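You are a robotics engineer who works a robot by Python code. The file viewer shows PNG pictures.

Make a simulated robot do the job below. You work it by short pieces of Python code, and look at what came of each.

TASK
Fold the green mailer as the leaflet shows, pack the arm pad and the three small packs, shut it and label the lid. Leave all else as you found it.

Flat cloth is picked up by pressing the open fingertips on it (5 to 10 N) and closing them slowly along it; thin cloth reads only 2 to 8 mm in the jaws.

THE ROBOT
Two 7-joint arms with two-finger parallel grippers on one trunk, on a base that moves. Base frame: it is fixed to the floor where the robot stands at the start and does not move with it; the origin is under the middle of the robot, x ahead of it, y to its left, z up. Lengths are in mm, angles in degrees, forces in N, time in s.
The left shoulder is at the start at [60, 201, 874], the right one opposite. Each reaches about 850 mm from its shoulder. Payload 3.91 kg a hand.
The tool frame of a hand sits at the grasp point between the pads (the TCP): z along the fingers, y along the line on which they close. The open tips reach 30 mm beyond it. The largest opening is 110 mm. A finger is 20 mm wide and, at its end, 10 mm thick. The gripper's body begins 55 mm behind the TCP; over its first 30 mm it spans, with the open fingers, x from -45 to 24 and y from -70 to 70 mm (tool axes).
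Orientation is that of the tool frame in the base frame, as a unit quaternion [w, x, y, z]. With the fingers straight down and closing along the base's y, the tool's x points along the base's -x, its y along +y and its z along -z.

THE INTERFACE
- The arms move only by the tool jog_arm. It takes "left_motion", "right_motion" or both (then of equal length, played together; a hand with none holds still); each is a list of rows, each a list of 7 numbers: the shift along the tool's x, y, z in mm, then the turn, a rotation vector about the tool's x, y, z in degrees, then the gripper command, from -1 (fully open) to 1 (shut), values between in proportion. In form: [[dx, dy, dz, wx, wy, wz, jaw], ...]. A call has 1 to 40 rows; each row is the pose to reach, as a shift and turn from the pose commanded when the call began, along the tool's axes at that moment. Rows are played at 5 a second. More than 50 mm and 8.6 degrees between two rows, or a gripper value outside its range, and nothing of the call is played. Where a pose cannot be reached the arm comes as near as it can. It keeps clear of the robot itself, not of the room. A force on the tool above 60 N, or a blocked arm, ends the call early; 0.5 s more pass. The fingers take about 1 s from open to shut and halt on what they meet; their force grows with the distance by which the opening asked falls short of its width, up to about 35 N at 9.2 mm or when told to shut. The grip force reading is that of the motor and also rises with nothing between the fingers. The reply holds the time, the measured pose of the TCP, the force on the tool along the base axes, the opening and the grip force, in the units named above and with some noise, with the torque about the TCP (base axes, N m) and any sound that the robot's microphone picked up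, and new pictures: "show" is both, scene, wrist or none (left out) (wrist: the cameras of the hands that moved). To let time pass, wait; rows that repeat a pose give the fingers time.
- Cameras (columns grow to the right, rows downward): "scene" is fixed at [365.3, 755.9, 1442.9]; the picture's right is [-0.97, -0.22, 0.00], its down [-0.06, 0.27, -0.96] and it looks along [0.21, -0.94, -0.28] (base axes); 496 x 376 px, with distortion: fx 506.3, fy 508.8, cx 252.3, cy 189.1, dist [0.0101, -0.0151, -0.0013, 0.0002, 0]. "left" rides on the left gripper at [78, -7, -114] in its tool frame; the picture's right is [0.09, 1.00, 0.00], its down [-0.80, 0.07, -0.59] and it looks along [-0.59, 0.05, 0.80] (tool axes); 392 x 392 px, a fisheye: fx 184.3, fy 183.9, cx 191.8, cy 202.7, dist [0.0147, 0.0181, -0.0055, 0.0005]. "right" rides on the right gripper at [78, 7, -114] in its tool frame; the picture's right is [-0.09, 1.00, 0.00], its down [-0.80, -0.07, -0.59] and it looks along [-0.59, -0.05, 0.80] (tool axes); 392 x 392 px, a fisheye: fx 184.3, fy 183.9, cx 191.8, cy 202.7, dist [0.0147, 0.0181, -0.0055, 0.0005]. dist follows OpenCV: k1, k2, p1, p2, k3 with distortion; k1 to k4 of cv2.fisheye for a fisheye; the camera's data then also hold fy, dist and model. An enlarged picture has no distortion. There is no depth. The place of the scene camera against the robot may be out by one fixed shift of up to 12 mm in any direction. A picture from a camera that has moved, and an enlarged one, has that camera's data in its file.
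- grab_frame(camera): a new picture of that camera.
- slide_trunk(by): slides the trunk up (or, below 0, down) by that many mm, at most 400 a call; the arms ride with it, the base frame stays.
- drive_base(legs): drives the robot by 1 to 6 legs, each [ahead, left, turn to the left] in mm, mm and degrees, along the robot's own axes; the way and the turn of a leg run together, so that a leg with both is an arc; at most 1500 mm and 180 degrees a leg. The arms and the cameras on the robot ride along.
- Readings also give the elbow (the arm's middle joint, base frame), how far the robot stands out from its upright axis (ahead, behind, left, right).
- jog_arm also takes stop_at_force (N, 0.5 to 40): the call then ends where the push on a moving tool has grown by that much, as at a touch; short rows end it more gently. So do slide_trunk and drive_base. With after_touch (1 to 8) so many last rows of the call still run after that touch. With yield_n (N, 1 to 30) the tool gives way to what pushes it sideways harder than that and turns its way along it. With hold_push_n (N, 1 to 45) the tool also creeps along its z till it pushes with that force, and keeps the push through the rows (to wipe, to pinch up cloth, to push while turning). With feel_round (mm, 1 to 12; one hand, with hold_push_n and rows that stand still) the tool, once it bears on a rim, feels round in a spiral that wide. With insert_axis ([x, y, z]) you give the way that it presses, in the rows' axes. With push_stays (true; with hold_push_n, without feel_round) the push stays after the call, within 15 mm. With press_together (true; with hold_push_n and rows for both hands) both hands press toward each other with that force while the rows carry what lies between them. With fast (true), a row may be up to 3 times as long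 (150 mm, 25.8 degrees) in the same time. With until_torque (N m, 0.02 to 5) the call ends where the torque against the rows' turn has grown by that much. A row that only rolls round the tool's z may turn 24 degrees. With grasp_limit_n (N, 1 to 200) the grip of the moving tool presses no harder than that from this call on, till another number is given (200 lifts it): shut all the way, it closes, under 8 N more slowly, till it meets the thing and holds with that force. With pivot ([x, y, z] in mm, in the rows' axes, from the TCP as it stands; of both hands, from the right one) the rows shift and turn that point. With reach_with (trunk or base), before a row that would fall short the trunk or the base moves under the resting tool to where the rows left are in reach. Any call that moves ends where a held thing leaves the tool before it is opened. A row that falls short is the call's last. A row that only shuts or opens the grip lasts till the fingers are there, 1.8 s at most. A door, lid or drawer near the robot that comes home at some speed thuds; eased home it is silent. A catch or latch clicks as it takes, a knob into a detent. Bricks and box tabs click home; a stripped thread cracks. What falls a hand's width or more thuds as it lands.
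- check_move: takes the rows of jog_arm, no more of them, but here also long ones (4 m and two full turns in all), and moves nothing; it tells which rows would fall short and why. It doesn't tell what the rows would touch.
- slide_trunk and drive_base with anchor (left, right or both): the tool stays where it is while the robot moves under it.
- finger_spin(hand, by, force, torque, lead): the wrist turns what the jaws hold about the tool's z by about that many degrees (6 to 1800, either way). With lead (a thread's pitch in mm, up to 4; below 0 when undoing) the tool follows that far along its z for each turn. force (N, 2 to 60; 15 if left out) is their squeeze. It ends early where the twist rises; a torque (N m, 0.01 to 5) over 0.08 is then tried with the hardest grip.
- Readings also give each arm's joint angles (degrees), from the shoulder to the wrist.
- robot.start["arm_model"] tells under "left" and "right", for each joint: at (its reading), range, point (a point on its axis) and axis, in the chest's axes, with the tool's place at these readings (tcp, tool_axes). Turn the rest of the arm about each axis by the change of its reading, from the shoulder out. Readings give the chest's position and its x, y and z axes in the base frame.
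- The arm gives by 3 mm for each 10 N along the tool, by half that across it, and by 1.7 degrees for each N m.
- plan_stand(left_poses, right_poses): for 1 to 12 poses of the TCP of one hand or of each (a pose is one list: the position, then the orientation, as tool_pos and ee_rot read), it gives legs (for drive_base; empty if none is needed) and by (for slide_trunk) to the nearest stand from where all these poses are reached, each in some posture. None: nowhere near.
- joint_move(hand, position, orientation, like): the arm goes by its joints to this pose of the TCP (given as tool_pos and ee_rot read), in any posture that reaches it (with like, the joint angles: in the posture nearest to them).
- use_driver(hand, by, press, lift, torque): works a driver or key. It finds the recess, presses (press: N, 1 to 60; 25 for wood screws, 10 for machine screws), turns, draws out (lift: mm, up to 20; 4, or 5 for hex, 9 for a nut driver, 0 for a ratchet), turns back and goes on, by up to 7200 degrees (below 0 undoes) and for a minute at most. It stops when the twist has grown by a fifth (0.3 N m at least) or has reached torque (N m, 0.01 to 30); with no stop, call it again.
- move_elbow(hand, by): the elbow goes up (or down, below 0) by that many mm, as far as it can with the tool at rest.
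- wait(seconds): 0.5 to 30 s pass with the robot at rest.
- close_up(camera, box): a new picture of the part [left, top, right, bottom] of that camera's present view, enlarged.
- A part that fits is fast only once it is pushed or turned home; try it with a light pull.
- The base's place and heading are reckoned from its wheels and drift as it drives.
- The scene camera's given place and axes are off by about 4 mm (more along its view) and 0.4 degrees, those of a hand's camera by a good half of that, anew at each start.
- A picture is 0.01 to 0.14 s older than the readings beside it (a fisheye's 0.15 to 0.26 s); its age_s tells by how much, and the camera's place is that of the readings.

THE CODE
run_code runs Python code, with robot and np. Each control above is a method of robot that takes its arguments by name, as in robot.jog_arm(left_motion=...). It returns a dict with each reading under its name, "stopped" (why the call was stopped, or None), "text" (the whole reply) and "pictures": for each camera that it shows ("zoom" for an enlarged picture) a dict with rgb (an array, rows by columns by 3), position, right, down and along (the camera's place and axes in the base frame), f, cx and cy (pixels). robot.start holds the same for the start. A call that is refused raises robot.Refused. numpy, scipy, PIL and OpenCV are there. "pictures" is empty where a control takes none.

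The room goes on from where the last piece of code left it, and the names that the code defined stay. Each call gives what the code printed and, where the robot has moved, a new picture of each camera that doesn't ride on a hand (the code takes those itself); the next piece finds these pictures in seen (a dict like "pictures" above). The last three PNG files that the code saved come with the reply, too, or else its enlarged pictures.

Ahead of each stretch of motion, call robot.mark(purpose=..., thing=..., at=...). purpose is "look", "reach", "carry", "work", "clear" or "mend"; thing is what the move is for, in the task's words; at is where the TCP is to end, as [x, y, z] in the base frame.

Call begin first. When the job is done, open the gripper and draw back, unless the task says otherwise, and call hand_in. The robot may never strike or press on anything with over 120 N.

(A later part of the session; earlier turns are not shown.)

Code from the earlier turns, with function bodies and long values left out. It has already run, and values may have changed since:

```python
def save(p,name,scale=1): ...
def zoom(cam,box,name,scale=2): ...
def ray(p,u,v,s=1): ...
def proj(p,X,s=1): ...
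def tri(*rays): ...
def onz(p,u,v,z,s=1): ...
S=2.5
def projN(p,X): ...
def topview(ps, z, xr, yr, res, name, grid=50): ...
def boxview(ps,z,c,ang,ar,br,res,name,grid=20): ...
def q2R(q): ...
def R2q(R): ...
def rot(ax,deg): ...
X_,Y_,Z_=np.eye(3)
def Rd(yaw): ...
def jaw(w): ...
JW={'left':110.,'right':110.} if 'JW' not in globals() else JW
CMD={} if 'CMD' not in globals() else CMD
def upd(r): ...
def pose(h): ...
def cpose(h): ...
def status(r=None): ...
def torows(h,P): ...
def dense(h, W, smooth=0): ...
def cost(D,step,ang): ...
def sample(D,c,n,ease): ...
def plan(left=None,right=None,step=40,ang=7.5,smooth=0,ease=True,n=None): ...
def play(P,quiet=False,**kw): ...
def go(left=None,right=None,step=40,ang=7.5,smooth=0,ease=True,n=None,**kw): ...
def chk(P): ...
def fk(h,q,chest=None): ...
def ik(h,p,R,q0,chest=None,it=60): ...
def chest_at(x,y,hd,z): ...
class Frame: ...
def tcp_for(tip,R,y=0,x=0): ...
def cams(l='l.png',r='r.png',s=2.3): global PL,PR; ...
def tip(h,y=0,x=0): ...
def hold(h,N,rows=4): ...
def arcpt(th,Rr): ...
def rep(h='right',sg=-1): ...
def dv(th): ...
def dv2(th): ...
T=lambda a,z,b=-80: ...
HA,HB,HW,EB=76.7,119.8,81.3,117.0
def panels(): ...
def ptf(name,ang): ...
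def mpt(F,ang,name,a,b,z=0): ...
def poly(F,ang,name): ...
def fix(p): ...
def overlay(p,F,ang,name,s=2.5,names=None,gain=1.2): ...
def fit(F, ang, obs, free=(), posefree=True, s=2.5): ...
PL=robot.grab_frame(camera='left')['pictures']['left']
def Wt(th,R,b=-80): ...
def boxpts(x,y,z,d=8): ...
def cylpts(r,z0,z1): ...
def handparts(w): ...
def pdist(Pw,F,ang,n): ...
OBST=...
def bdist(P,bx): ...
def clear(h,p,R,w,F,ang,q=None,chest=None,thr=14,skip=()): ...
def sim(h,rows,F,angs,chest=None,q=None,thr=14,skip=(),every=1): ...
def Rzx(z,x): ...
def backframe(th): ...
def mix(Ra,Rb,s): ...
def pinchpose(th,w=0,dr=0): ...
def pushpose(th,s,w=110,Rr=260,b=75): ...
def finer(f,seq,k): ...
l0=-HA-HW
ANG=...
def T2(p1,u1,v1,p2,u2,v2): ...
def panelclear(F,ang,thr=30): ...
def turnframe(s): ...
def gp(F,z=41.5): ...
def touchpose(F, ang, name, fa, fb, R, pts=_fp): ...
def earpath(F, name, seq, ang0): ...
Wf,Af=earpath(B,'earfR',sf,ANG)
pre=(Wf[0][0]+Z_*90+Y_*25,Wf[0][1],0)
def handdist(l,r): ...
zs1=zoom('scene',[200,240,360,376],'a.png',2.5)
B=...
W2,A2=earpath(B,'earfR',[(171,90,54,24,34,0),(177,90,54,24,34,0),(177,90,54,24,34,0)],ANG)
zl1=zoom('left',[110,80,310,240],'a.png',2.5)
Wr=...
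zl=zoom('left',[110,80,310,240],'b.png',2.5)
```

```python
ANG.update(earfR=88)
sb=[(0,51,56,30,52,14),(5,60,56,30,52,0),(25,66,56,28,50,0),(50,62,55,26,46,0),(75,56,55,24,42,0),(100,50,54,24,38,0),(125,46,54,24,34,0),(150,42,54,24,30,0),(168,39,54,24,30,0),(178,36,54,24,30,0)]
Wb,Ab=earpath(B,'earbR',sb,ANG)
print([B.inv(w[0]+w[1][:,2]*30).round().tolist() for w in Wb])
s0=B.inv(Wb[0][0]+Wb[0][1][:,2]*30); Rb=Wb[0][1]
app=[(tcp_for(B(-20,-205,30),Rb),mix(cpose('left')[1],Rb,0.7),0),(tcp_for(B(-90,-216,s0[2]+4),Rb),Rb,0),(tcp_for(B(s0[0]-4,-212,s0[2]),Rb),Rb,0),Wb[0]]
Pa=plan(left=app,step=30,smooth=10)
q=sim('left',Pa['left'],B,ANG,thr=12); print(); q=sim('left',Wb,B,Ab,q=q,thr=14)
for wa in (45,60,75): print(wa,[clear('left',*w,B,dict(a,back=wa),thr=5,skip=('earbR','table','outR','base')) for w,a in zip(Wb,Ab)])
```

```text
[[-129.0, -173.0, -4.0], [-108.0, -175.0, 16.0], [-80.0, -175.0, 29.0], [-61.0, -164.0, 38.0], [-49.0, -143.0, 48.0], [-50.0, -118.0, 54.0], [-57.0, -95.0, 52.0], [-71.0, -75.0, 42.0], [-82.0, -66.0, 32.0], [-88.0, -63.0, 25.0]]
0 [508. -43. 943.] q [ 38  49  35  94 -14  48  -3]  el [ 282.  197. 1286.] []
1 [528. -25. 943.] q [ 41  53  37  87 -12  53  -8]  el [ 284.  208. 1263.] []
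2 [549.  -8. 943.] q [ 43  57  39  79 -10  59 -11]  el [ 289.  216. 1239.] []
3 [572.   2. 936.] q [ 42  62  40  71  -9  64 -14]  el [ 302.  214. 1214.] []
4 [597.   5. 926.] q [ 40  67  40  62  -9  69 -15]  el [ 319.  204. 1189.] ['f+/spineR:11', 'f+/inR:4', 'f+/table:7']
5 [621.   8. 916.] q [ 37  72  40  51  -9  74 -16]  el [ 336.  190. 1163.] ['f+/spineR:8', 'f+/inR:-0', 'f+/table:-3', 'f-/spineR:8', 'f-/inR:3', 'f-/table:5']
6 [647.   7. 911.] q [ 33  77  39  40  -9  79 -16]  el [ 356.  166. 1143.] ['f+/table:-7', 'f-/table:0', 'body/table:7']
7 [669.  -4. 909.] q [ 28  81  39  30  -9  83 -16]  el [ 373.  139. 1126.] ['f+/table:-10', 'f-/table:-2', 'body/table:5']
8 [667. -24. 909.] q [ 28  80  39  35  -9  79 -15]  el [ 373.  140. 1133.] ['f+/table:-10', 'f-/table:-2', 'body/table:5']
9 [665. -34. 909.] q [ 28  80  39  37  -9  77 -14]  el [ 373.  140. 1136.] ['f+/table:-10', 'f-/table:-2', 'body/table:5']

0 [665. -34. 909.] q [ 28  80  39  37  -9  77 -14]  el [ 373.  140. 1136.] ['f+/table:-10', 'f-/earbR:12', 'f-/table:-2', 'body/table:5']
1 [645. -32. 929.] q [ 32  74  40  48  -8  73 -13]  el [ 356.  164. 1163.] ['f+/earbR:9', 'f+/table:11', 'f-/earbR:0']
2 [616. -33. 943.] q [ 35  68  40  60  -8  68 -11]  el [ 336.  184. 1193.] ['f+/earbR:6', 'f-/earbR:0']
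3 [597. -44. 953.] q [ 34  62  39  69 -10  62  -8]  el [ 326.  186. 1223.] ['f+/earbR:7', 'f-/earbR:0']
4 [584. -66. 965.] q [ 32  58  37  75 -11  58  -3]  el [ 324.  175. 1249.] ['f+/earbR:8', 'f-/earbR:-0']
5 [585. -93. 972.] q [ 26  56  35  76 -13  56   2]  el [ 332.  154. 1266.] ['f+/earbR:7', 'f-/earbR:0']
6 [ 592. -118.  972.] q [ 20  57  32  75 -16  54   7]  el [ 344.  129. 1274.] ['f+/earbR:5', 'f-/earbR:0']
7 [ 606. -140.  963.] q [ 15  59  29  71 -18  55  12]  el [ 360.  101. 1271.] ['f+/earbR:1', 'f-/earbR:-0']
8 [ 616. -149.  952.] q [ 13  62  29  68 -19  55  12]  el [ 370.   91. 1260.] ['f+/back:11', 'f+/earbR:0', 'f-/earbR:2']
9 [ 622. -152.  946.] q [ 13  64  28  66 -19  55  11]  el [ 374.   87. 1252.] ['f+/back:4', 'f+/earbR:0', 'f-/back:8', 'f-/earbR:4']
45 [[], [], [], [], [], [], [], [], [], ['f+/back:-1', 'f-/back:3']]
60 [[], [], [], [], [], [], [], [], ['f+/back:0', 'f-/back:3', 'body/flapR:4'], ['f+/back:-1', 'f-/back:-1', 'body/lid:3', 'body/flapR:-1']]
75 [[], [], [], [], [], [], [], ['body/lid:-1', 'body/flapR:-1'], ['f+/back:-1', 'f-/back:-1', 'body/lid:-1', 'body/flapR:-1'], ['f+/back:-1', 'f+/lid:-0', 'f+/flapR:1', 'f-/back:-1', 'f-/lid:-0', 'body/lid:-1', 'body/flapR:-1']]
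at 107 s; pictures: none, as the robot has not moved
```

```python
R52=Wb[0][1]
def st(a,b,z,R): return (tcp_for(B(a,b,z),R),R,0)
app=[st(-20,-200,30,mix(cpose('left')[1],R52,0.7)),st(-100,-216,26,R52),st(-146,-212,24,R52),st(-148,-178,22,R52)]
Pa=plan(left=app,step=35,smooth=10)
q=sim('left',Pa['left'],B,ANG,thr=10)
robot.mark(purpose='reach',thing='back left ear',at=[float(x) for x in app[-1][0]])
r=play(Pa)
robot.mark(purpose='work',thing='fold the back left ear in',at=[float(x) for x in Wb[-1][0]])
r=go(left=[st(-108,-176,23,R52)]+Wb[2:6],step=22,smooth=8)
zl=zoom('left',[80,60,300,240],'b.png',2.5); overlay(zl,B,Ab[5],'b.png'); zs=zoom('scene',[140,150,360,376],'a.png',2.5); overlay(zs,B,Ab[5],'a.png')
```

```text
0 [512. -41. 944.] q [ 38  50  36  93 -14  48  -4]  el [ 283.  199. 1282.] []
1 [540. -20. 945.] q [ 41  55  38  83 -11  56  -9]  el [ 288.  212. 1250.] []
2 [571.  -5. 944.] q [ 41  61  40  72  -9  64 -12]  el [ 301.  212. 1221.] []
3 [605.   2. 942.] q [ 38  66  40  60  -8  70 -14]  el [ 322.  200. 1195.] []
4 [639.   8. 939.] q [ 34  73  40  45  -8  78 -15]  el [ 346.  177. 1166.] []
5 [674.   5. 937.] q [ 27  80  40  27  -8  87 -15]  el [ 374.  137. 1138.] []
6 [684. -16. 936.] q [ 25  82  40  24  -8  86 -14]  el [ 383.  120. 1132.] []
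7 [684. -30. 935.] q [ 24  81  40  27  -8  84 -13]  el [ 384.  119. 1135.] []
t 109.4 stopped: None ['stops so far: 1']
l [684.2 -30.2 936. ] z [-0.012, -0.789, -0.615] F [0.7, 0.7, -0.1] T [0.02, -0.03, -0.02] w 0.0 27.3 q [25.0, 81.0, 39.0, 28.0, -8.0, 84.0, -13.0] el [381.0, 121.0, 1137.0]
r [ 460.  -298.1  935.6] z [0.001, -0.01, -1.0] F [0.6, -0.2, 0.8] T [-0.12, -0.09, 0.02] w 2.6 34.7 q [-48.0, 56.0, -40.0, 104.0, 21.0, 38.0, 92.0] el [263.0, -304.0, 1387.0]
t 111.6 stopped: None ['stops so far: 1']
l [585.2 -93.4 972.2] z [-0.008, -0.615, -0.789] F [0.2, 0.7, -0.9] T [0.02, -0.01, 0.0] w 0.0 26.9 q [27.0, 56.0, 35.0, 77.0, -14.0, 55.0, 3.0] el [334.0, 152.0, 1272.0]
r [ 457.8 -299.   935.8] z [-0.0, -0.003, -1.0] F [0.1, -1.2, -0.3] T [0.06, 0.0, -0.08] w 2.6 35.2 q [-48.0, 55.0, -40.0, 104.0, 22.0, 38.0, 92.0] el [264.0, -307.0, 1389.0]
at 112 s; pictures: scene, b.png, a.png
```

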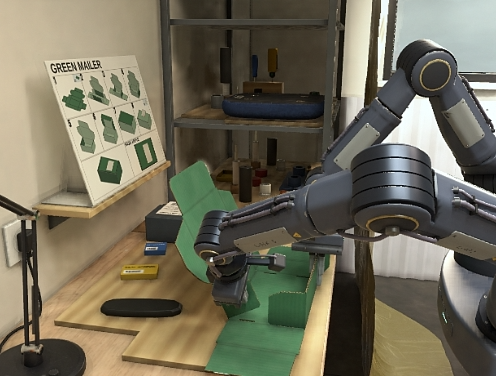

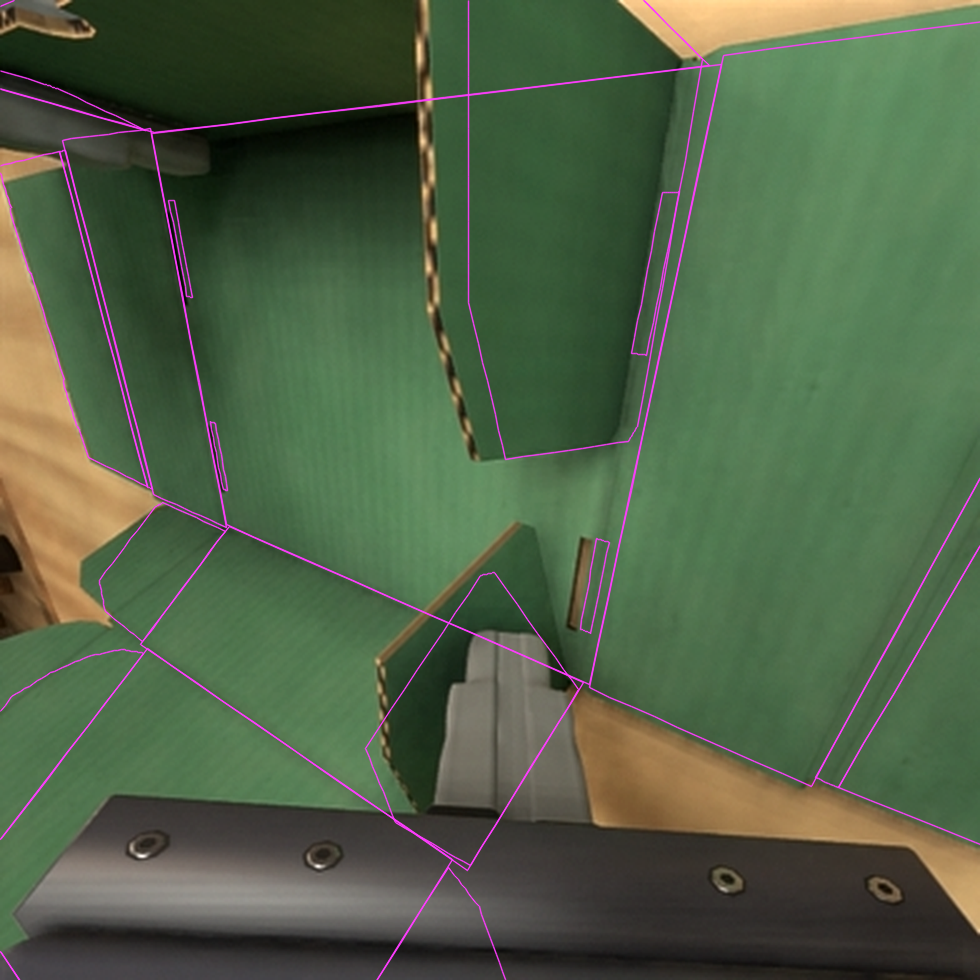

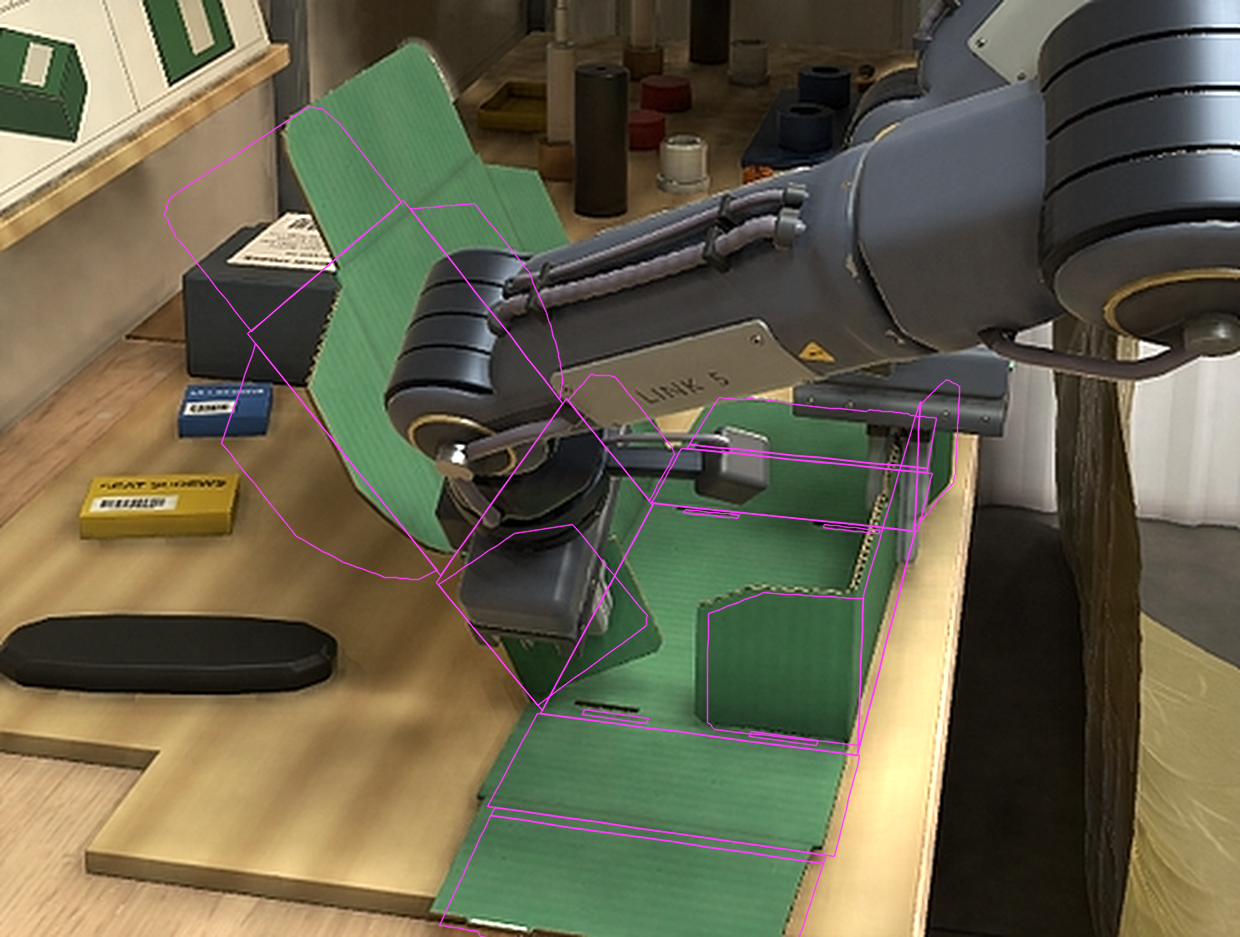

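```python
r=go(left=Wb[6:],step=18,smooth=8)
zl=zoom('left',[80,60,300,240],'b.png',2.5); overlay(zl,B,Ab[-1],'b.png'); zs=zoom('scene',[140,150,360,376],'a.png',2.5); overlay(zs,B,Ab[-1],'a.png')
```

```text
t 113.1 stopped: None ['stops so far: 1']
l [ 620.7 -153.2  945.9] z [-0.007, -0.5, -0.866] F [-1.0, 0.7, 1.0] T [0.07, -0.02, -0.01] w 0.0 27.8 q [13.0, 63.0, 28.0, 67.0, -19.0, 55.0, 11.0] el [374.0, 85.0, 1258.0]
r [ 457.9 -298.9  935.9] z [0.001, -0.016, -1.0] F [0.5, -0.2, -0.4] T [-0.34, -0.05, -0.11] w 2.6 34.9 q [-49.0, 56.0, -41.0, 104.0, 21.0, 38.0, 93.0] el [261.0, -300.0, 1387.0]
at 113 s; pictures: scene, b.png, a.png
```

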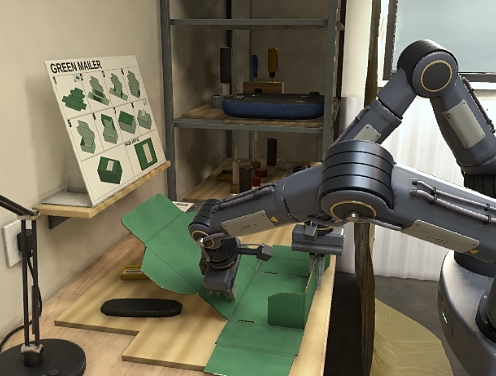

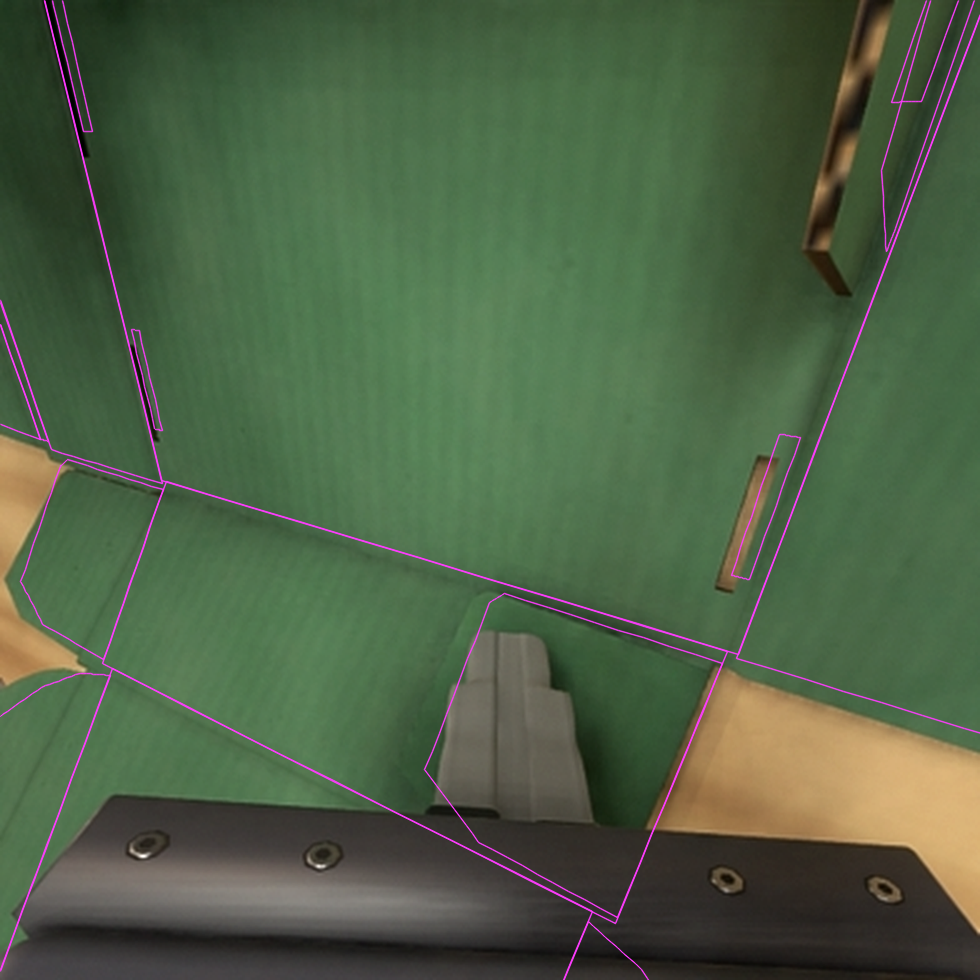

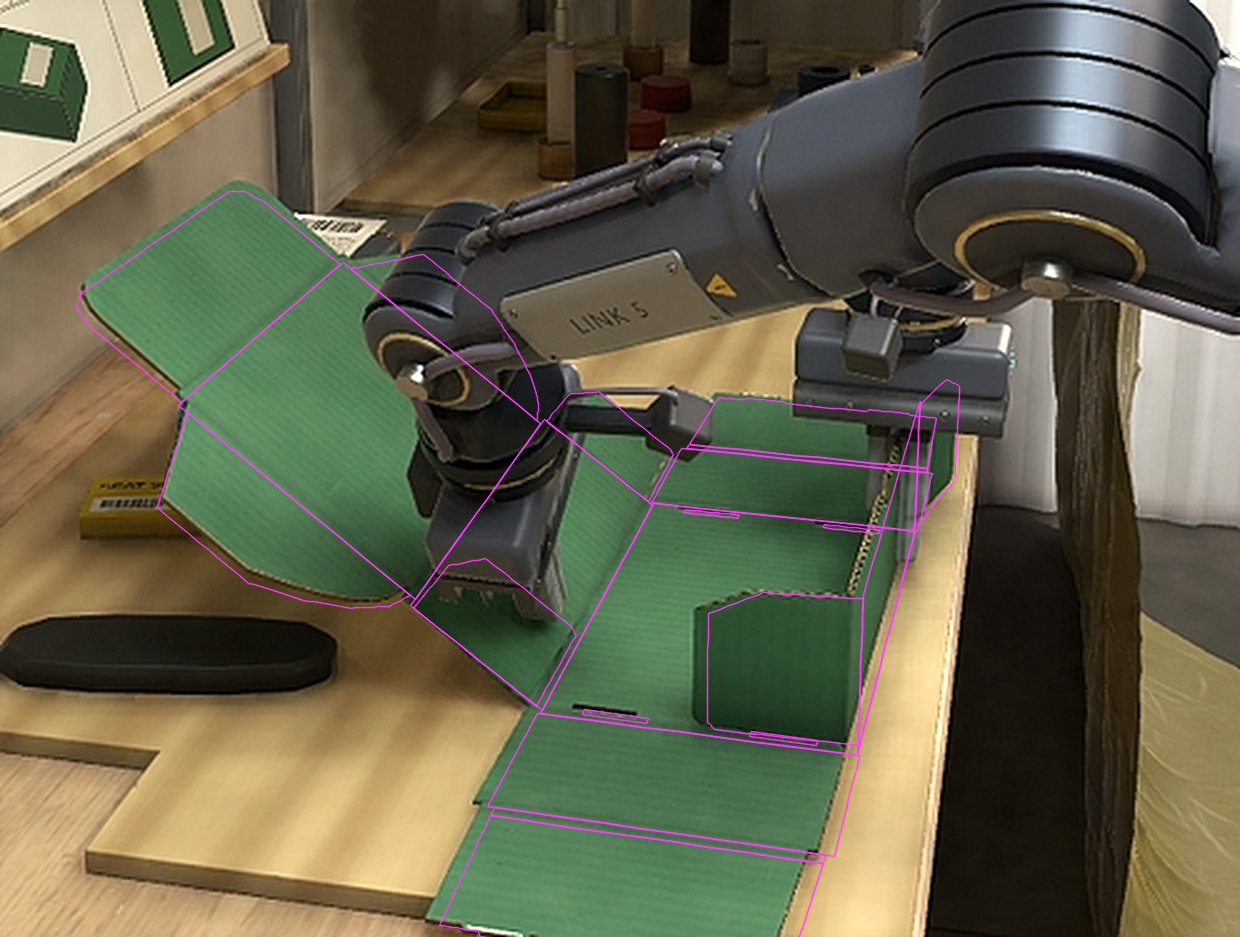

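```python
Wr,Ar=earpath(B,'earbR',[(150,42,54,24,30,0),(125,46,54,24,30,0),(100,50,54,26,30,0),(72,52,56,34,30,8)],ANG)
RGL=Rd(B.ang+90); print(RGL[:,0])
last=Wr[-1]
Wl=Wr+[(B(-20,-135,150),mix(last[1],RGL,0.35),20),(B(60,-85,145),mix(last[1],RGL,0.85),50),(B(84,-72,128),RGL,50)]
sfR=[(-13,90,52,24,30,14),(0,90,52,24,30,0),(25,90,52,24,30,0),(50,90,52,24,30,0),(75,90,52,24,30,0),(100,90,52,24,30,0),(120,90,52,24,30,0),(140,90,53,24,30,0),(160,90,54,24,32,0),(171,90,54,24,34,0),(177,90,54,24,34,0)]
WfR,AfR=earpath(B,'earfL',sfR,ANG)
pr,Rr=cpose('right')
Wrt=[(pr,Rr,44),(pr+B.a*6+Z_*85,Rr,44),(B(105,150,140),mix(Rr,WfR[0][1],0.6),10),(WfR[0][0]+Z_*70-Y_*20,WfR[0][1],0)]
robot.mark(purpose='clear',thing='back left ear',at=[float(x) for x in Wr[-1][0]])
r=go(left=Wr,step=30,smooth=8)
zl=zoom('left',[80,60,300,240],'b.png',2.5); overlay(zl,B,dict(ANG,back=50,earbR=87),'b.png')
P=plan(left=Wl[len(Wr):],right=Wrt,smooth=25); chk(P)
A3=dict(ANG,back=50,earbR=87); q=sim('left',P['left'],B,A3,every=2); q=sim('right',P['right'],B,A3,every=2)
print([handdist(a,b) for a,b in zip(P['left'],P['right'])])
```

```text
[0. 1. 0.]
t 114.6 stopped: None ['stops so far: 1']
l [596.7 -61.  977. ] z [-0.007, -0.502, -0.865] F [0.0, -0.5, -0.5] T [0.01, 0.01, -0.02] w 0.0 27.2 q [24.0, 54.0, 31.0, 73.0, -17.0, 59.0, 4.0] el [326.0, 143.0, 1283.0]
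r [ 457.8 -298.6  935.9] z [0.001, -0.013, -1.0] F [1.5, 0.6, 0.0] T [-0.12, -0.03, -0.05] w 2.6 35.0 q [-49.0, 55.0, -41.0, 104.0, 21.0, 38.0, 93.0] el [260.0, -302.0, 1386.0]
every row is in reach
0 [593. -63. 982.] q [ 23  53  31  74 -18  61   3]  el [ 330.  141. 1285.] []
2 [ 579.  -75. 1006.] q [ 21  51  33  75 -21  64  -2]  el [ 325.  133. 1301.] ['f-/earbR:9']
4 [ 564.  -87. 1029.] q [ 19  48  34  77 -24  68  -8]  el [ 319.  125. 1317.] []
6 [ 548.  -98. 1044.] q [ 17  46  36  79 -27  70 -13]  el [ 314.  118. 1329.] []
8 [ 529. -110. 1043.] q [ 15  44  37  84 -31  70 -18]  el [ 310.  113. 1337.] []
10 [ 510. -122. 1042.] q [ 13  43  38  88 -35  69 -23]  el [ 307.  106. 1345.] []
12 [ 490. -133. 1041.] q [ 11  42  39  93 -39  68 -27]  el [ 303.  100. 1353.] []
14 [ 471. -145. 1037.] q [  9  41  40  98 -43  67 -30]  el [ 301.   93. 1359.] []
16 [ 454. -154. 1025.] q [  7  41  40 103 -48  65 -32]  el [ 302.   86. 1362.] []
17 [ 450. -156. 1023.] q [  7  41  40 104 -49  64 -33]  el [ 302.   84. 1362.] []
0 [ 458. -298.  936.] q [-48  55 -40 104  21  38  92]  el [ 266. -305. 1386.] ['f+/base:12', 'f+/front:10', 'f+/table:14', 'f-/base:12', 'f-/front:2', 'f-/table:14']
2 [ 456. -298.  976.] q [-52  50 -44 104  19  44  94]  el [ 241. -313. 1406.] []
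4 [ 449. -308. 1023.] q [-55  42 -46 106  15  47  89]  el [ 210. -343. 1433.] []
6 [ 443. -328. 1026.] q [-50  35 -42 111  12  41  74]  el [ 204. -386. 1445.] []
8 [ 436. -348. 1030.] q [-43  28 -37 115  11  38  57]  el [ 198. -431. 1450.] []
10 [ 429. -368. 1033.] q [-33  23 -31 117  12  37  38]  el [ 191. -470. 1450.] []
12 [ 423. -387. 1030.] q [-22  20 -25 118  15  39  16]  el [ 190. -498. 1446.] []
14 [ 418. -404. 1023.] q [-11  20 -20 117  20  42  -7]  el [ 197. -518. 1439.] []
16 [ 413. -419. 1016.] q [ -3  22 -16 116  21  46 -24]  el [ 205. -532. 1431.] []
17 [ 412. -423. 1015.] q [ -2  22 -16 115  22  47 -28]  el [ 207. -535. 1429.] []
[138, 127, 118, 115, 124, 136, 149, 162, 164, 166, 170, 175, 180, 182, 187, 193, 197, 200]
at 115 s; pictures: scene, b.png
```

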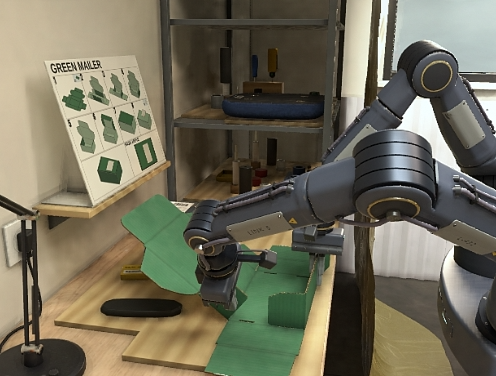

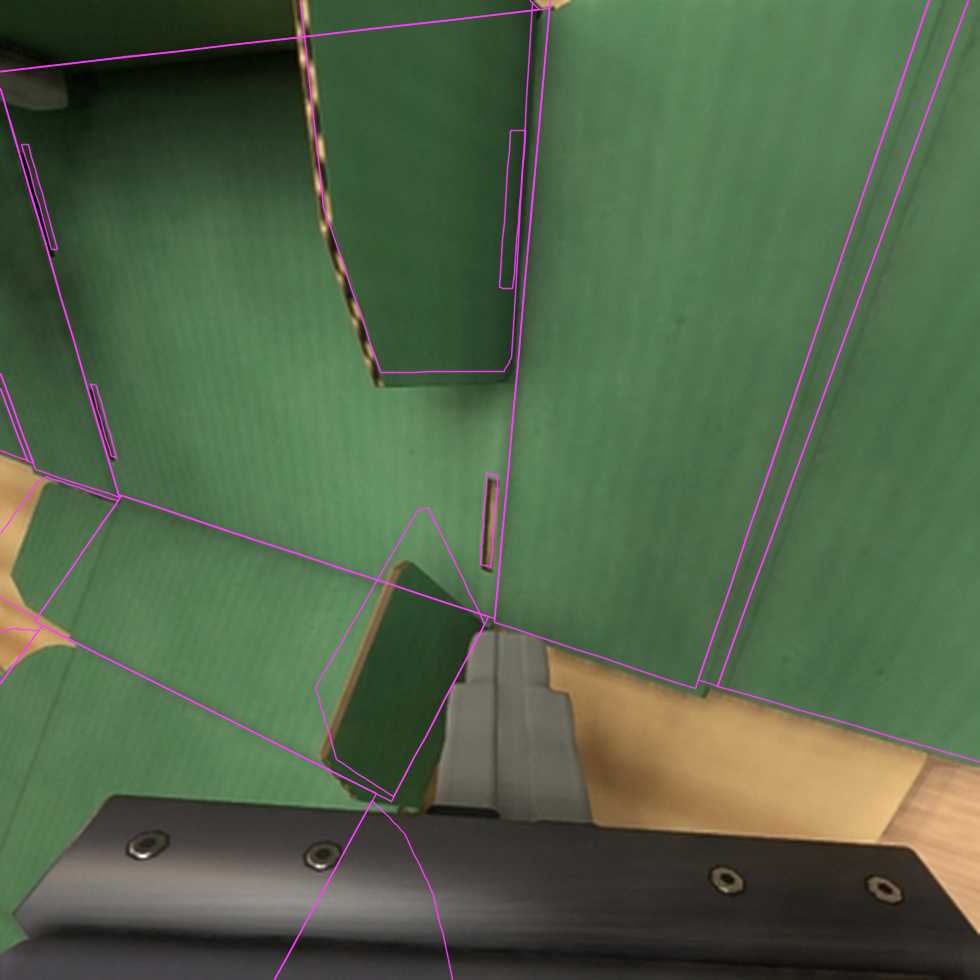

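```python
B,A_=fit(B,dict(ANG,back=38,earbR=88),[(zl,491,523,'base',-41,-113.7),(zl,706,697,'outR',-78,-200.5),(zl,380,386,'earfR',HA+64,-188.5),(zl,404,562,'earbR',-HA-5.5,-187),(zl,323,760,'earbR',-HA-64,-188.5),(zl,70,638,'back',l0,113),(zl,107,420,'base',-41,113.7)],free=('back','earbR','earfR'))
ANG.update(back=A_['back'],earbR=A_['earbR'])
for p_,(u,v) in ((PL,(722,487)),(PL,(878,487)),(PL,(800,412)),(PL,(800,558))): print([onz(p_,u,v,z,S)[:2] for z in (883,915)])
for u,v in ((684,328),(620,570)): print('board edge',onz(PL,u,v,892.4,S))
cams('a.png',None)
```

```text
fit [ 533.7 -225.8  894.6] -181.36 {'back': 38.0, 'earbR': 88.3, 'earfR': 90.6} res [2.  1.9 1.2 0.5 1.2 1.6 0.6]
[array([545.2, 112. ]), array([529.6, 108.3])]
[array([482.7, 254.2]), array([471.9, 239.6])]
[array([447.2, 153.4]), array([439.1, 146.5])]
[array([585.7, 219.7]), array([567. , 207.7])]
board edge [409.2  32.5 892.4]
board edge [684.   44.7 892.4]
at 115 s; pictures: a.png
```

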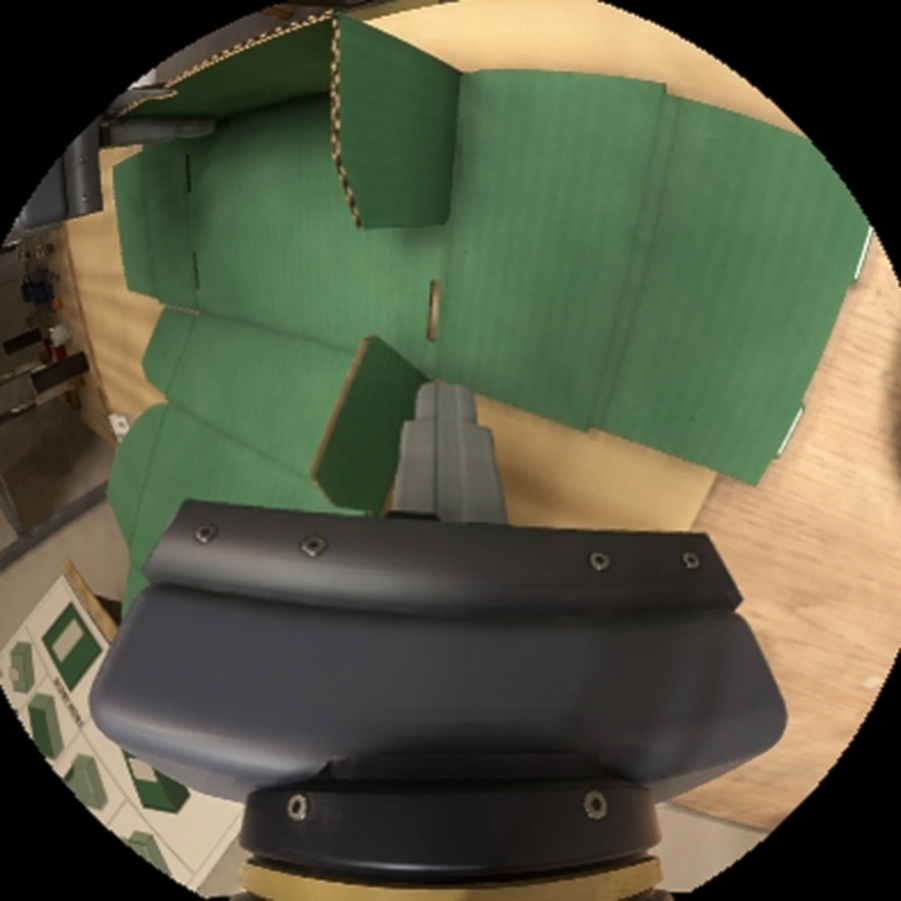

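```python
OBST['bowl']=((440,572),(108,250),(880,925)); OBST['table']=((403,1050),(-840,36),(840,892.4)); OBST['table2']=((400,1050),(36,700),(840,884))
def rolled(F,deg,b0):
    G=Frame(F.c[:2],F.ang,F.c[2]); Q=rot(F.a,deg); o=F(0,b0,-2.4); G.c=o+Q@(F.c-o); G.R=Q@F.R; G.a=G.R[:,0]; G.b=G.R[:,1]; return G,Q,o
G,Q,o=rolled(B,-6,120); print(G(0,-286,0))
pr0,Rr0=cpose('right'); rollR=(o+Q@(pr0-o),Q@Rr0,0)
def wallpath(F,s,seq,ang0,a=-55):
    n='L' if s>0 else 'R'; W=[];A=[]
    for th,fb,tilt,gap in seq:
        an=dict(ang0); an['out'+n]=th; R=rot(F.a,-s*tilt)@Rd(F.ang+180)
        W.append((touchpose(F,an,'in'+n,a,s*fb,R)-gap*(F.R@ptf('in'+n,an)[0][:,2]),R,0)); A.append(an)
    return W,A
Ww,Aw=wallpath(B,-1,[(16,268,44,0),(24,266,44,0),(34,264,42,0),(46,262,40,0),(58,262,36,0),(72,262,32,0),(86,262,28,0)],ANG)
R44=Ww[0][1]
print([B.inv(w[0]+w[1][:,2]*30).round().tolist() for w in Ww])
app=[st(-55,-215,78,cpose('left')[1]),st(-58,-285,70,mix(cpose('left')[1],R44,0.4)),st(-58,-312,40,mix(cpose('left')[1],R44,0.7)),st(-58,-296,12,R44),st(-56,-272,10,R44)]
P=plan(left=app,right=[rollR],step=25,smooth=10); chk(P)
q=sim('left',P['left'],G,ANG,thr=12); print(); q=sim('left',Ww,B,Aw,q=q)
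```

```text
[540.5  57.7 937. ]
[[-55.0, -271.0, 11.0], [-55.0, -265.0, 34.0], [-55.0, -253.0, 61.0], [-55.0, -232.0, 89.0], [-55.0, -208.0, 112.0], [-55.0, -175.0, 132.0], [-55.0, -141.0, 141.0]]
every row is in reach
0 [596. -47. 980.] q [ 25  53  31  73 -17  61   3]  el [ 327.  148. 1283.] []
1 [595. -25. 989.] q [ 27  52  32  72 -17  63   1]  el [ 319.  157. 1285.] []
2 [594.  -2. 997.] q [ 29  51  32  70 -16  66  -1]  el [ 312.  164. 1287.] []
3 [595.  22. 996.] q [ 32  52  33  67 -15  69  -4]  el [ 308.  174. 1280.] []
4 [597.  46. 993.] q [ 34  53  33  64 -14  72  -8]  el [ 306.  184. 1269.] []
5 [598.  70. 989.] q [ 36  55  34  60 -13  75 -11]  el [ 305.  192. 1257.] []
6 [599.  88. 975.] q [ 38  58  34  56 -13  77 -15]  el [ 307.  200. 1238.] []
7 [599. 101. 955.] q [ 40  62  35  52 -12  79 -18]  el [ 310.  206. 1217.] []
8 [599.  91. 933.] q [ 41  65  36  52 -11  78 -19]  el [ 313.  209. 1197.] ['body/bowl:10']
9 [598.  75. 927.] q [ 41  65  36  54 -10  76 -19]  el [ 314.  208. 1197.] ['f-/inR:2', 'body/bowl:4']
10 [597.  66. 926.] q [ 40  65  36  56 -10  74 -18]  el [ 314.  207. 1199.] ['f+/inR:10', 'f-/inR:0', 'body/bowl:3']

0 [596.  65. 927.] q [ 41  65  36  57 -10  74 -18]  el [ 314.  208. 1200.] ['f-/inR:1', 'body/bowl:2']
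1 [595.  58. 951.] q [ 40  62  36  59 -10  74 -16]  el [ 310.  206. 1216.] ['f-/inR:-0']
2 [595.  45. 978.] q [ 38  58  37  62 -10  74 -13]  el [ 307.  199. 1240.] ['f-/inR:-0']
3 [ 595.   25. 1006.] q [ 36  54  37  65 -10  73  -9]  el [ 304.  189. 1264.] ['f-/inR:0']
4 [ 594.   -1. 1031.] q [ 31  50  36  68 -12  71  -3]  el [ 303.  173. 1289.] ['f+/inR:13', 'f-/inR:0']
5 [ 593.  -36. 1052.] q [ 26  47  34  70 -14  69   3]  el [ 306.  151. 1310.] ['f+/inR:10', 'f-/inR:-0']
6 [ 592.  -72. 1062.] q [ 19  46  33  71 -16  68   9]  el [ 312.  128. 1324.] ['f+/inR:9', 'f-/inR:0']
at 115 s; pictures: scene
```

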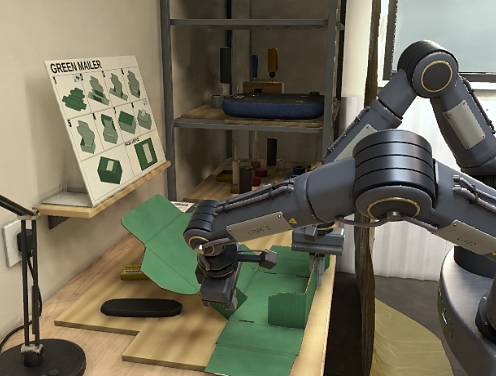

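```python
G,Q,o=rolled(B,-7.5,120); rollR=(o+Q@(pr0-o),Q@Rr0,0)
Ww,Aw=wallpath(B,-1,[(20,268,41,0),(27,266,42,0),(36,264,42,0),(46,262,40,0),(58,262,36,0),(72,262,32,0),(86,262,28,0)],ANG)
R40=Ww[0][1]; Rl=cpose('left')[1]
app=[st(-55,-215,84,Rl),st(-58,-285,82,mix(Rl,R40,0.4)),st(-58,-312,52,mix(Rl,R40,0.7)),st(-58,-298,20,R40),st(-56,-274,17,R40)]
P=plan(left=app,right=[rollR],step=25,smooth=10)
q=sim('left',P['left'][6:],G,ANG,thr=12)
robot.mark(purpose='reach',thing='left side wall',at=[float(x) for x in app[-1][0]])
r=play(P)
zl=zoom('left',[80,60,300,240],'b.png',2.5); overlay(zl,G,ANG,'b.png')
```

```text
0 [599.  89. 986.] q [ 38  57  34  57 -13  78 -13]  el [ 305.  198. 1247.] []
1 [599. 101. 966.] q [ 39  60  35  54 -13  79 -16]  el [ 308.  204. 1228.] []
2 [599.  92. 943.] q [ 40  63  35  54 -12  77 -18]  el [ 312.  206. 1211.] []
3 [598.  76. 935.] q [ 40  63  35  56 -12  75 -17]  el [ 313.  205. 1210.] ['f-/inR:5']
4 [597.  67. 934.] q [ 40  63  35  58 -12  73 -16]  el [ 313.  204. 1212.] ['f-/inR:1']
t 117.3 stopped: None ['stops so far: 1']
l [595.4  65.8 933.4] z [-0.011, -0.659, -0.752] F [1.2, -0.8, -1.0] T [0.02, 0.04, 0.02] w 0.0 27.4 q [40.0, 63.0, 35.0, 58.0, -12.0, 73.0, -16.0] el [311.0, 204.0, 1215.0]
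r [ 459.7 -304.7  943. ] z [0.004, 0.095, -0.996] F [0.2, 0.9, 5.2] T [-0.77, 0.06, -0.04] w 2.6 34.8 q [-43.0, 51.0, -37.0, 106.0, 24.0, 36.0, 86.0] el [271.0, -340.0, 1397.0]
at 117 s; pictures: scene, b.png
```

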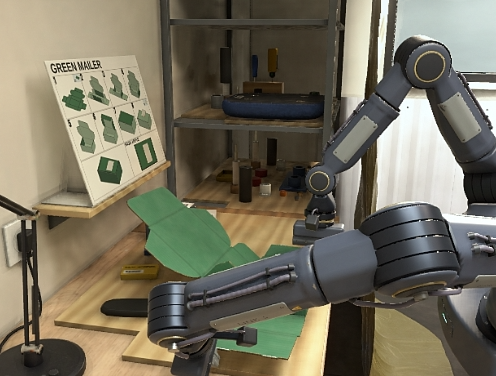

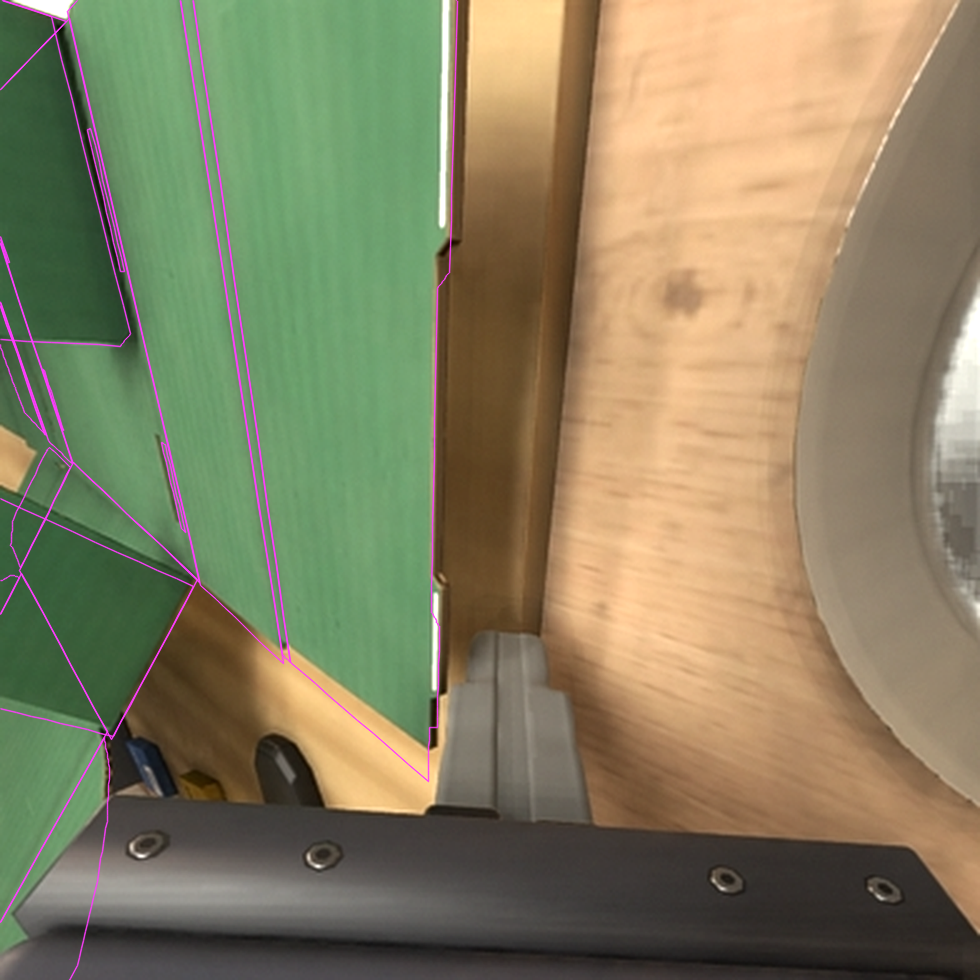

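```python
import inspect
cams()
p=zoom('scene',[100,110,400,335],'s.png',2.5)
status()
print(pose('left'),pose('right'),CMD.keys(),JW)
import dis
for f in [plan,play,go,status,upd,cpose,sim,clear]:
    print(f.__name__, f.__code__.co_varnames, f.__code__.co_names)
```

```text
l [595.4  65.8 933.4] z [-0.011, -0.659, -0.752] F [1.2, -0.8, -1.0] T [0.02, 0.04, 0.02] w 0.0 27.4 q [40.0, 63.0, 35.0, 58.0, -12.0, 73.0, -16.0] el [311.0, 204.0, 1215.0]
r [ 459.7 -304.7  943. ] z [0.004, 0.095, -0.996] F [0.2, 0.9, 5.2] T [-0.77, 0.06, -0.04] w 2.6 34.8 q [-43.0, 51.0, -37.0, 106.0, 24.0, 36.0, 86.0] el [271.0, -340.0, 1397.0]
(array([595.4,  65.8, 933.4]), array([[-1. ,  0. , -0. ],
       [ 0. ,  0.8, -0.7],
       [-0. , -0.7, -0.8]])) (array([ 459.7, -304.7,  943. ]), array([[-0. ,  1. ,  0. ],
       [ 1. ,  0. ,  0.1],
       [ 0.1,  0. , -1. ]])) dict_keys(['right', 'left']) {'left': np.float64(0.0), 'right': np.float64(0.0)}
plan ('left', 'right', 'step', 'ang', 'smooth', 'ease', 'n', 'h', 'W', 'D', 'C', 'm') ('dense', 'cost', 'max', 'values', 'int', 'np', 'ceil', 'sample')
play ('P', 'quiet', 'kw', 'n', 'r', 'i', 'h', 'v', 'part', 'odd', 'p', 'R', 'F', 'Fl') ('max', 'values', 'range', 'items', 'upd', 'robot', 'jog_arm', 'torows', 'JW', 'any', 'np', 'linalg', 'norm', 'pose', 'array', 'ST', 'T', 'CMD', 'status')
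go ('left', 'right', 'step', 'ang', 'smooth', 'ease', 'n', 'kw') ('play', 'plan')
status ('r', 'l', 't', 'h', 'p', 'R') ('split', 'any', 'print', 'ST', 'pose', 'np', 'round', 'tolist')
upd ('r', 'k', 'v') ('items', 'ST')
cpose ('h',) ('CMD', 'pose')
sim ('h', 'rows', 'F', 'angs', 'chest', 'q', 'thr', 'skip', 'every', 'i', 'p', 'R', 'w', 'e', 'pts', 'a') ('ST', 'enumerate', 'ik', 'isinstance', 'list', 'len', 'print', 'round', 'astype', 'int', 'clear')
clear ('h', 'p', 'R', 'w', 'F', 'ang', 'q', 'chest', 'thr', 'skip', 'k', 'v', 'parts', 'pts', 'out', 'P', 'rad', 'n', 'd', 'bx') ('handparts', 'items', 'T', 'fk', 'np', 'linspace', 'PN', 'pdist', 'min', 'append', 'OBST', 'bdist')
at 117 s; pictures: l.png, r.png, s.png
```

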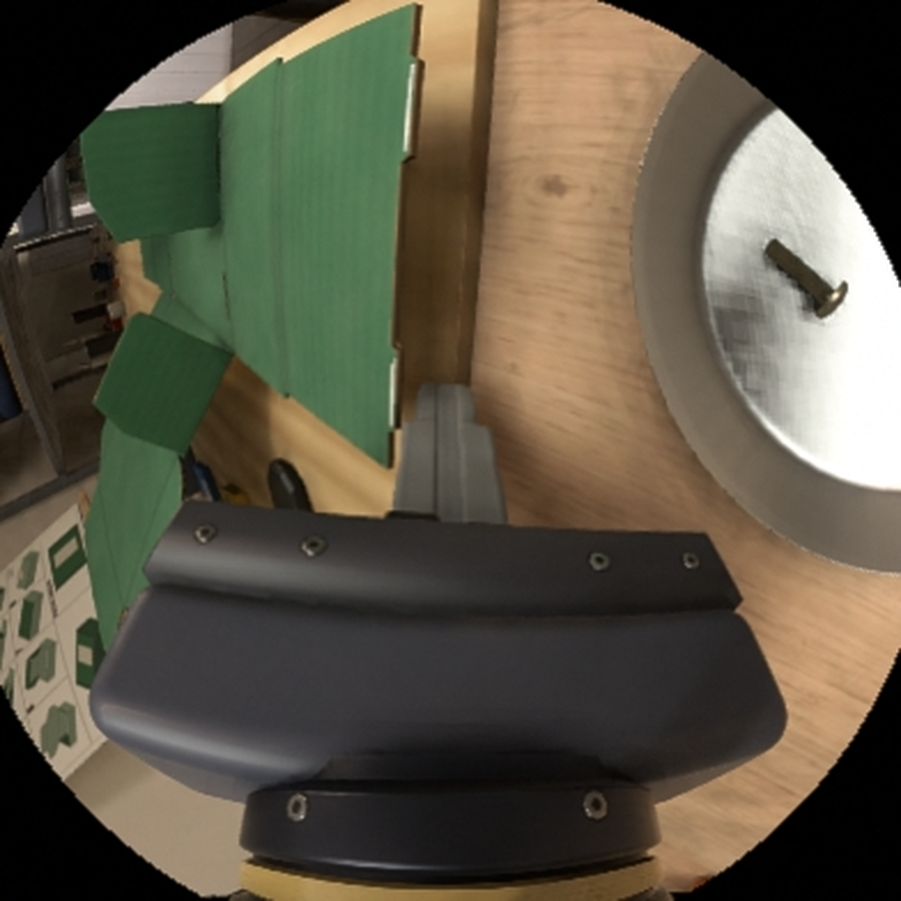

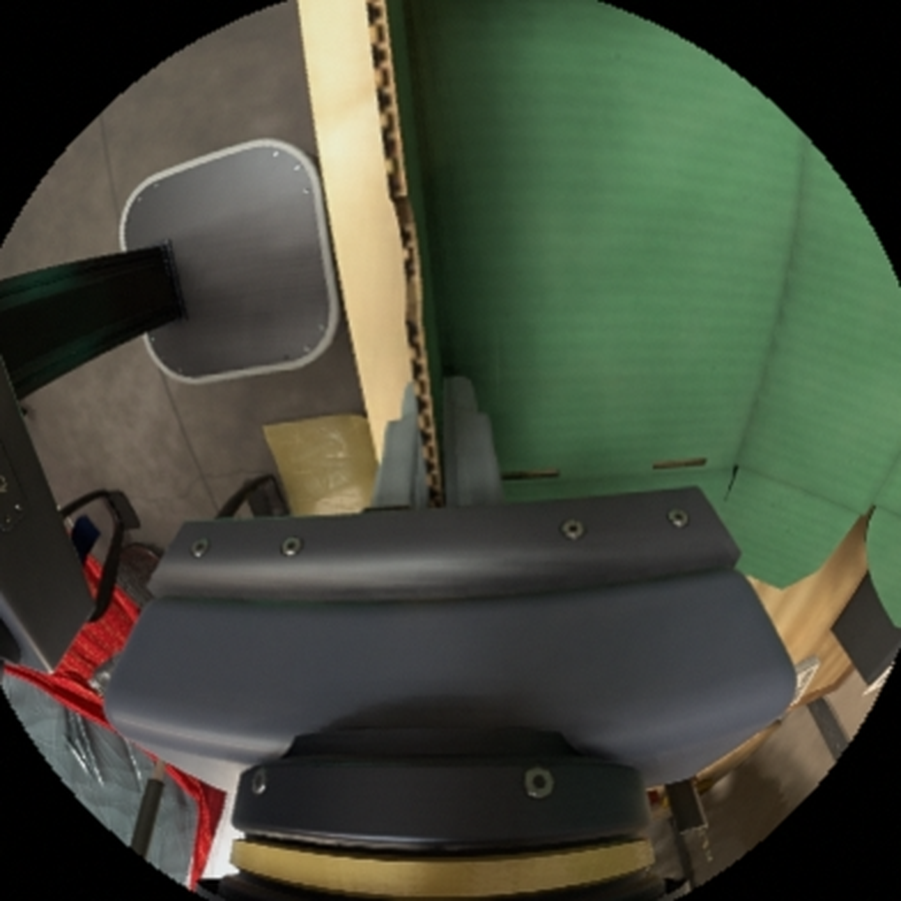

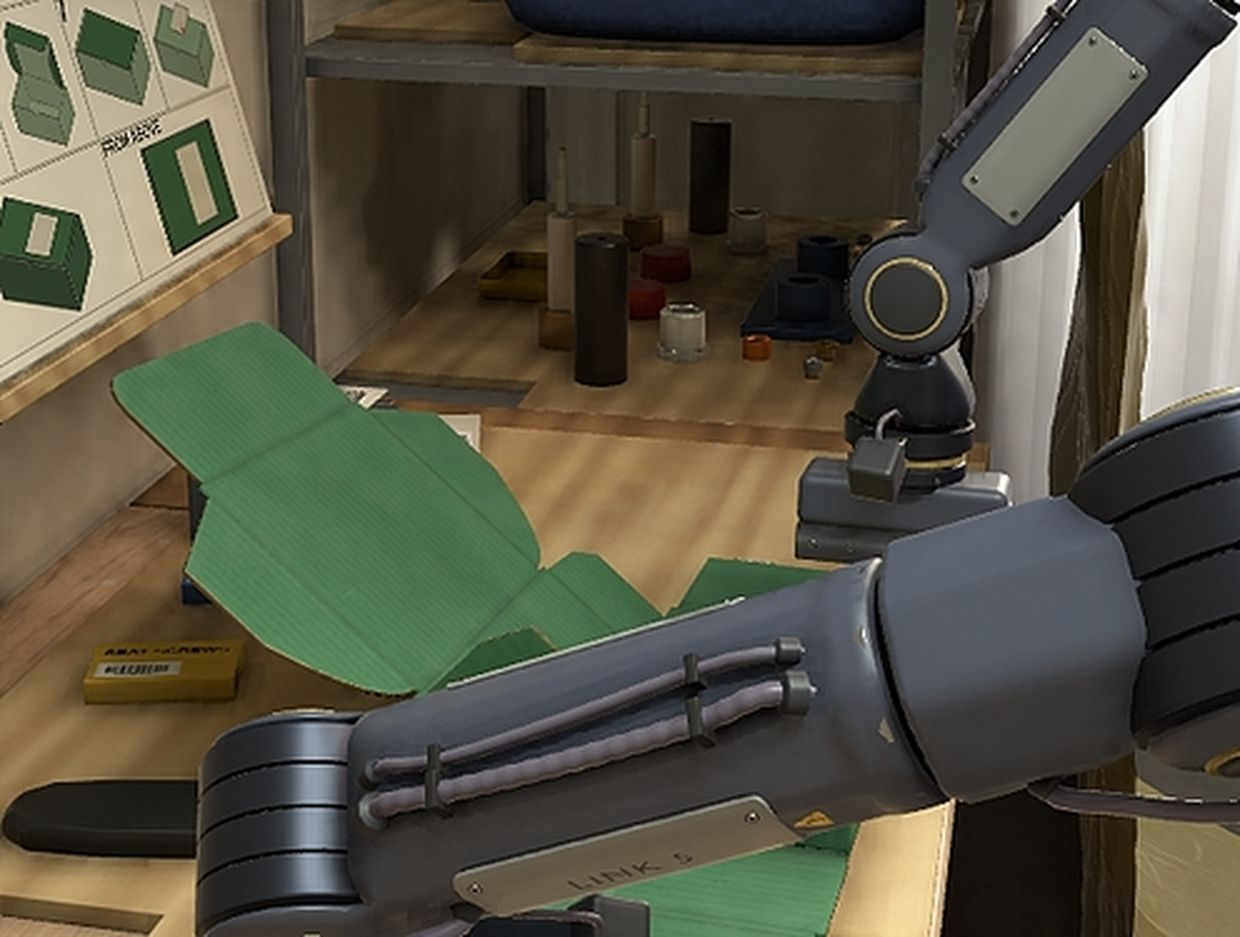

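```python
robot.mark(purpose='work',thing='green mailer: left side wall',at=np.round(Ww[-1][0],0).tolist())
P=plan(left=Ww[:3],right=[(pr0,Rr0,0)],step=14,ang=4)
print({h:len(v) for h,v in P.items()})
r=play(P)
cams(r=None)
```

```text
{'left': 6, 'right': 6}
t 119.0 stopped: None ['stops so far: 1']
l [596.2  40.5 985. ] z [-0.014, -0.668, -0.744] F [1.1, 0.2, -0.4] T [0.01, -0.01, 0.0] w 0.0 27.4 q [38.0, 57.0, 37.0, 62.0, -10.0, 73.0, -12.0] el [302.0, 196.0, 1247.0]
r [ 459.4 -298.1  935.4] z [0.001, 0.001, -1.0] F [0.7, 0.2, 0.8] T [0.25, -0.04, -0.01] w 2.6 35.6 q [-48.0, 55.0, -40.0, 104.0, 22.0, 38.0, 92.0] el [263.0, -309.0, 1386.0]
at 119 s; pictures: scene, l.png
```

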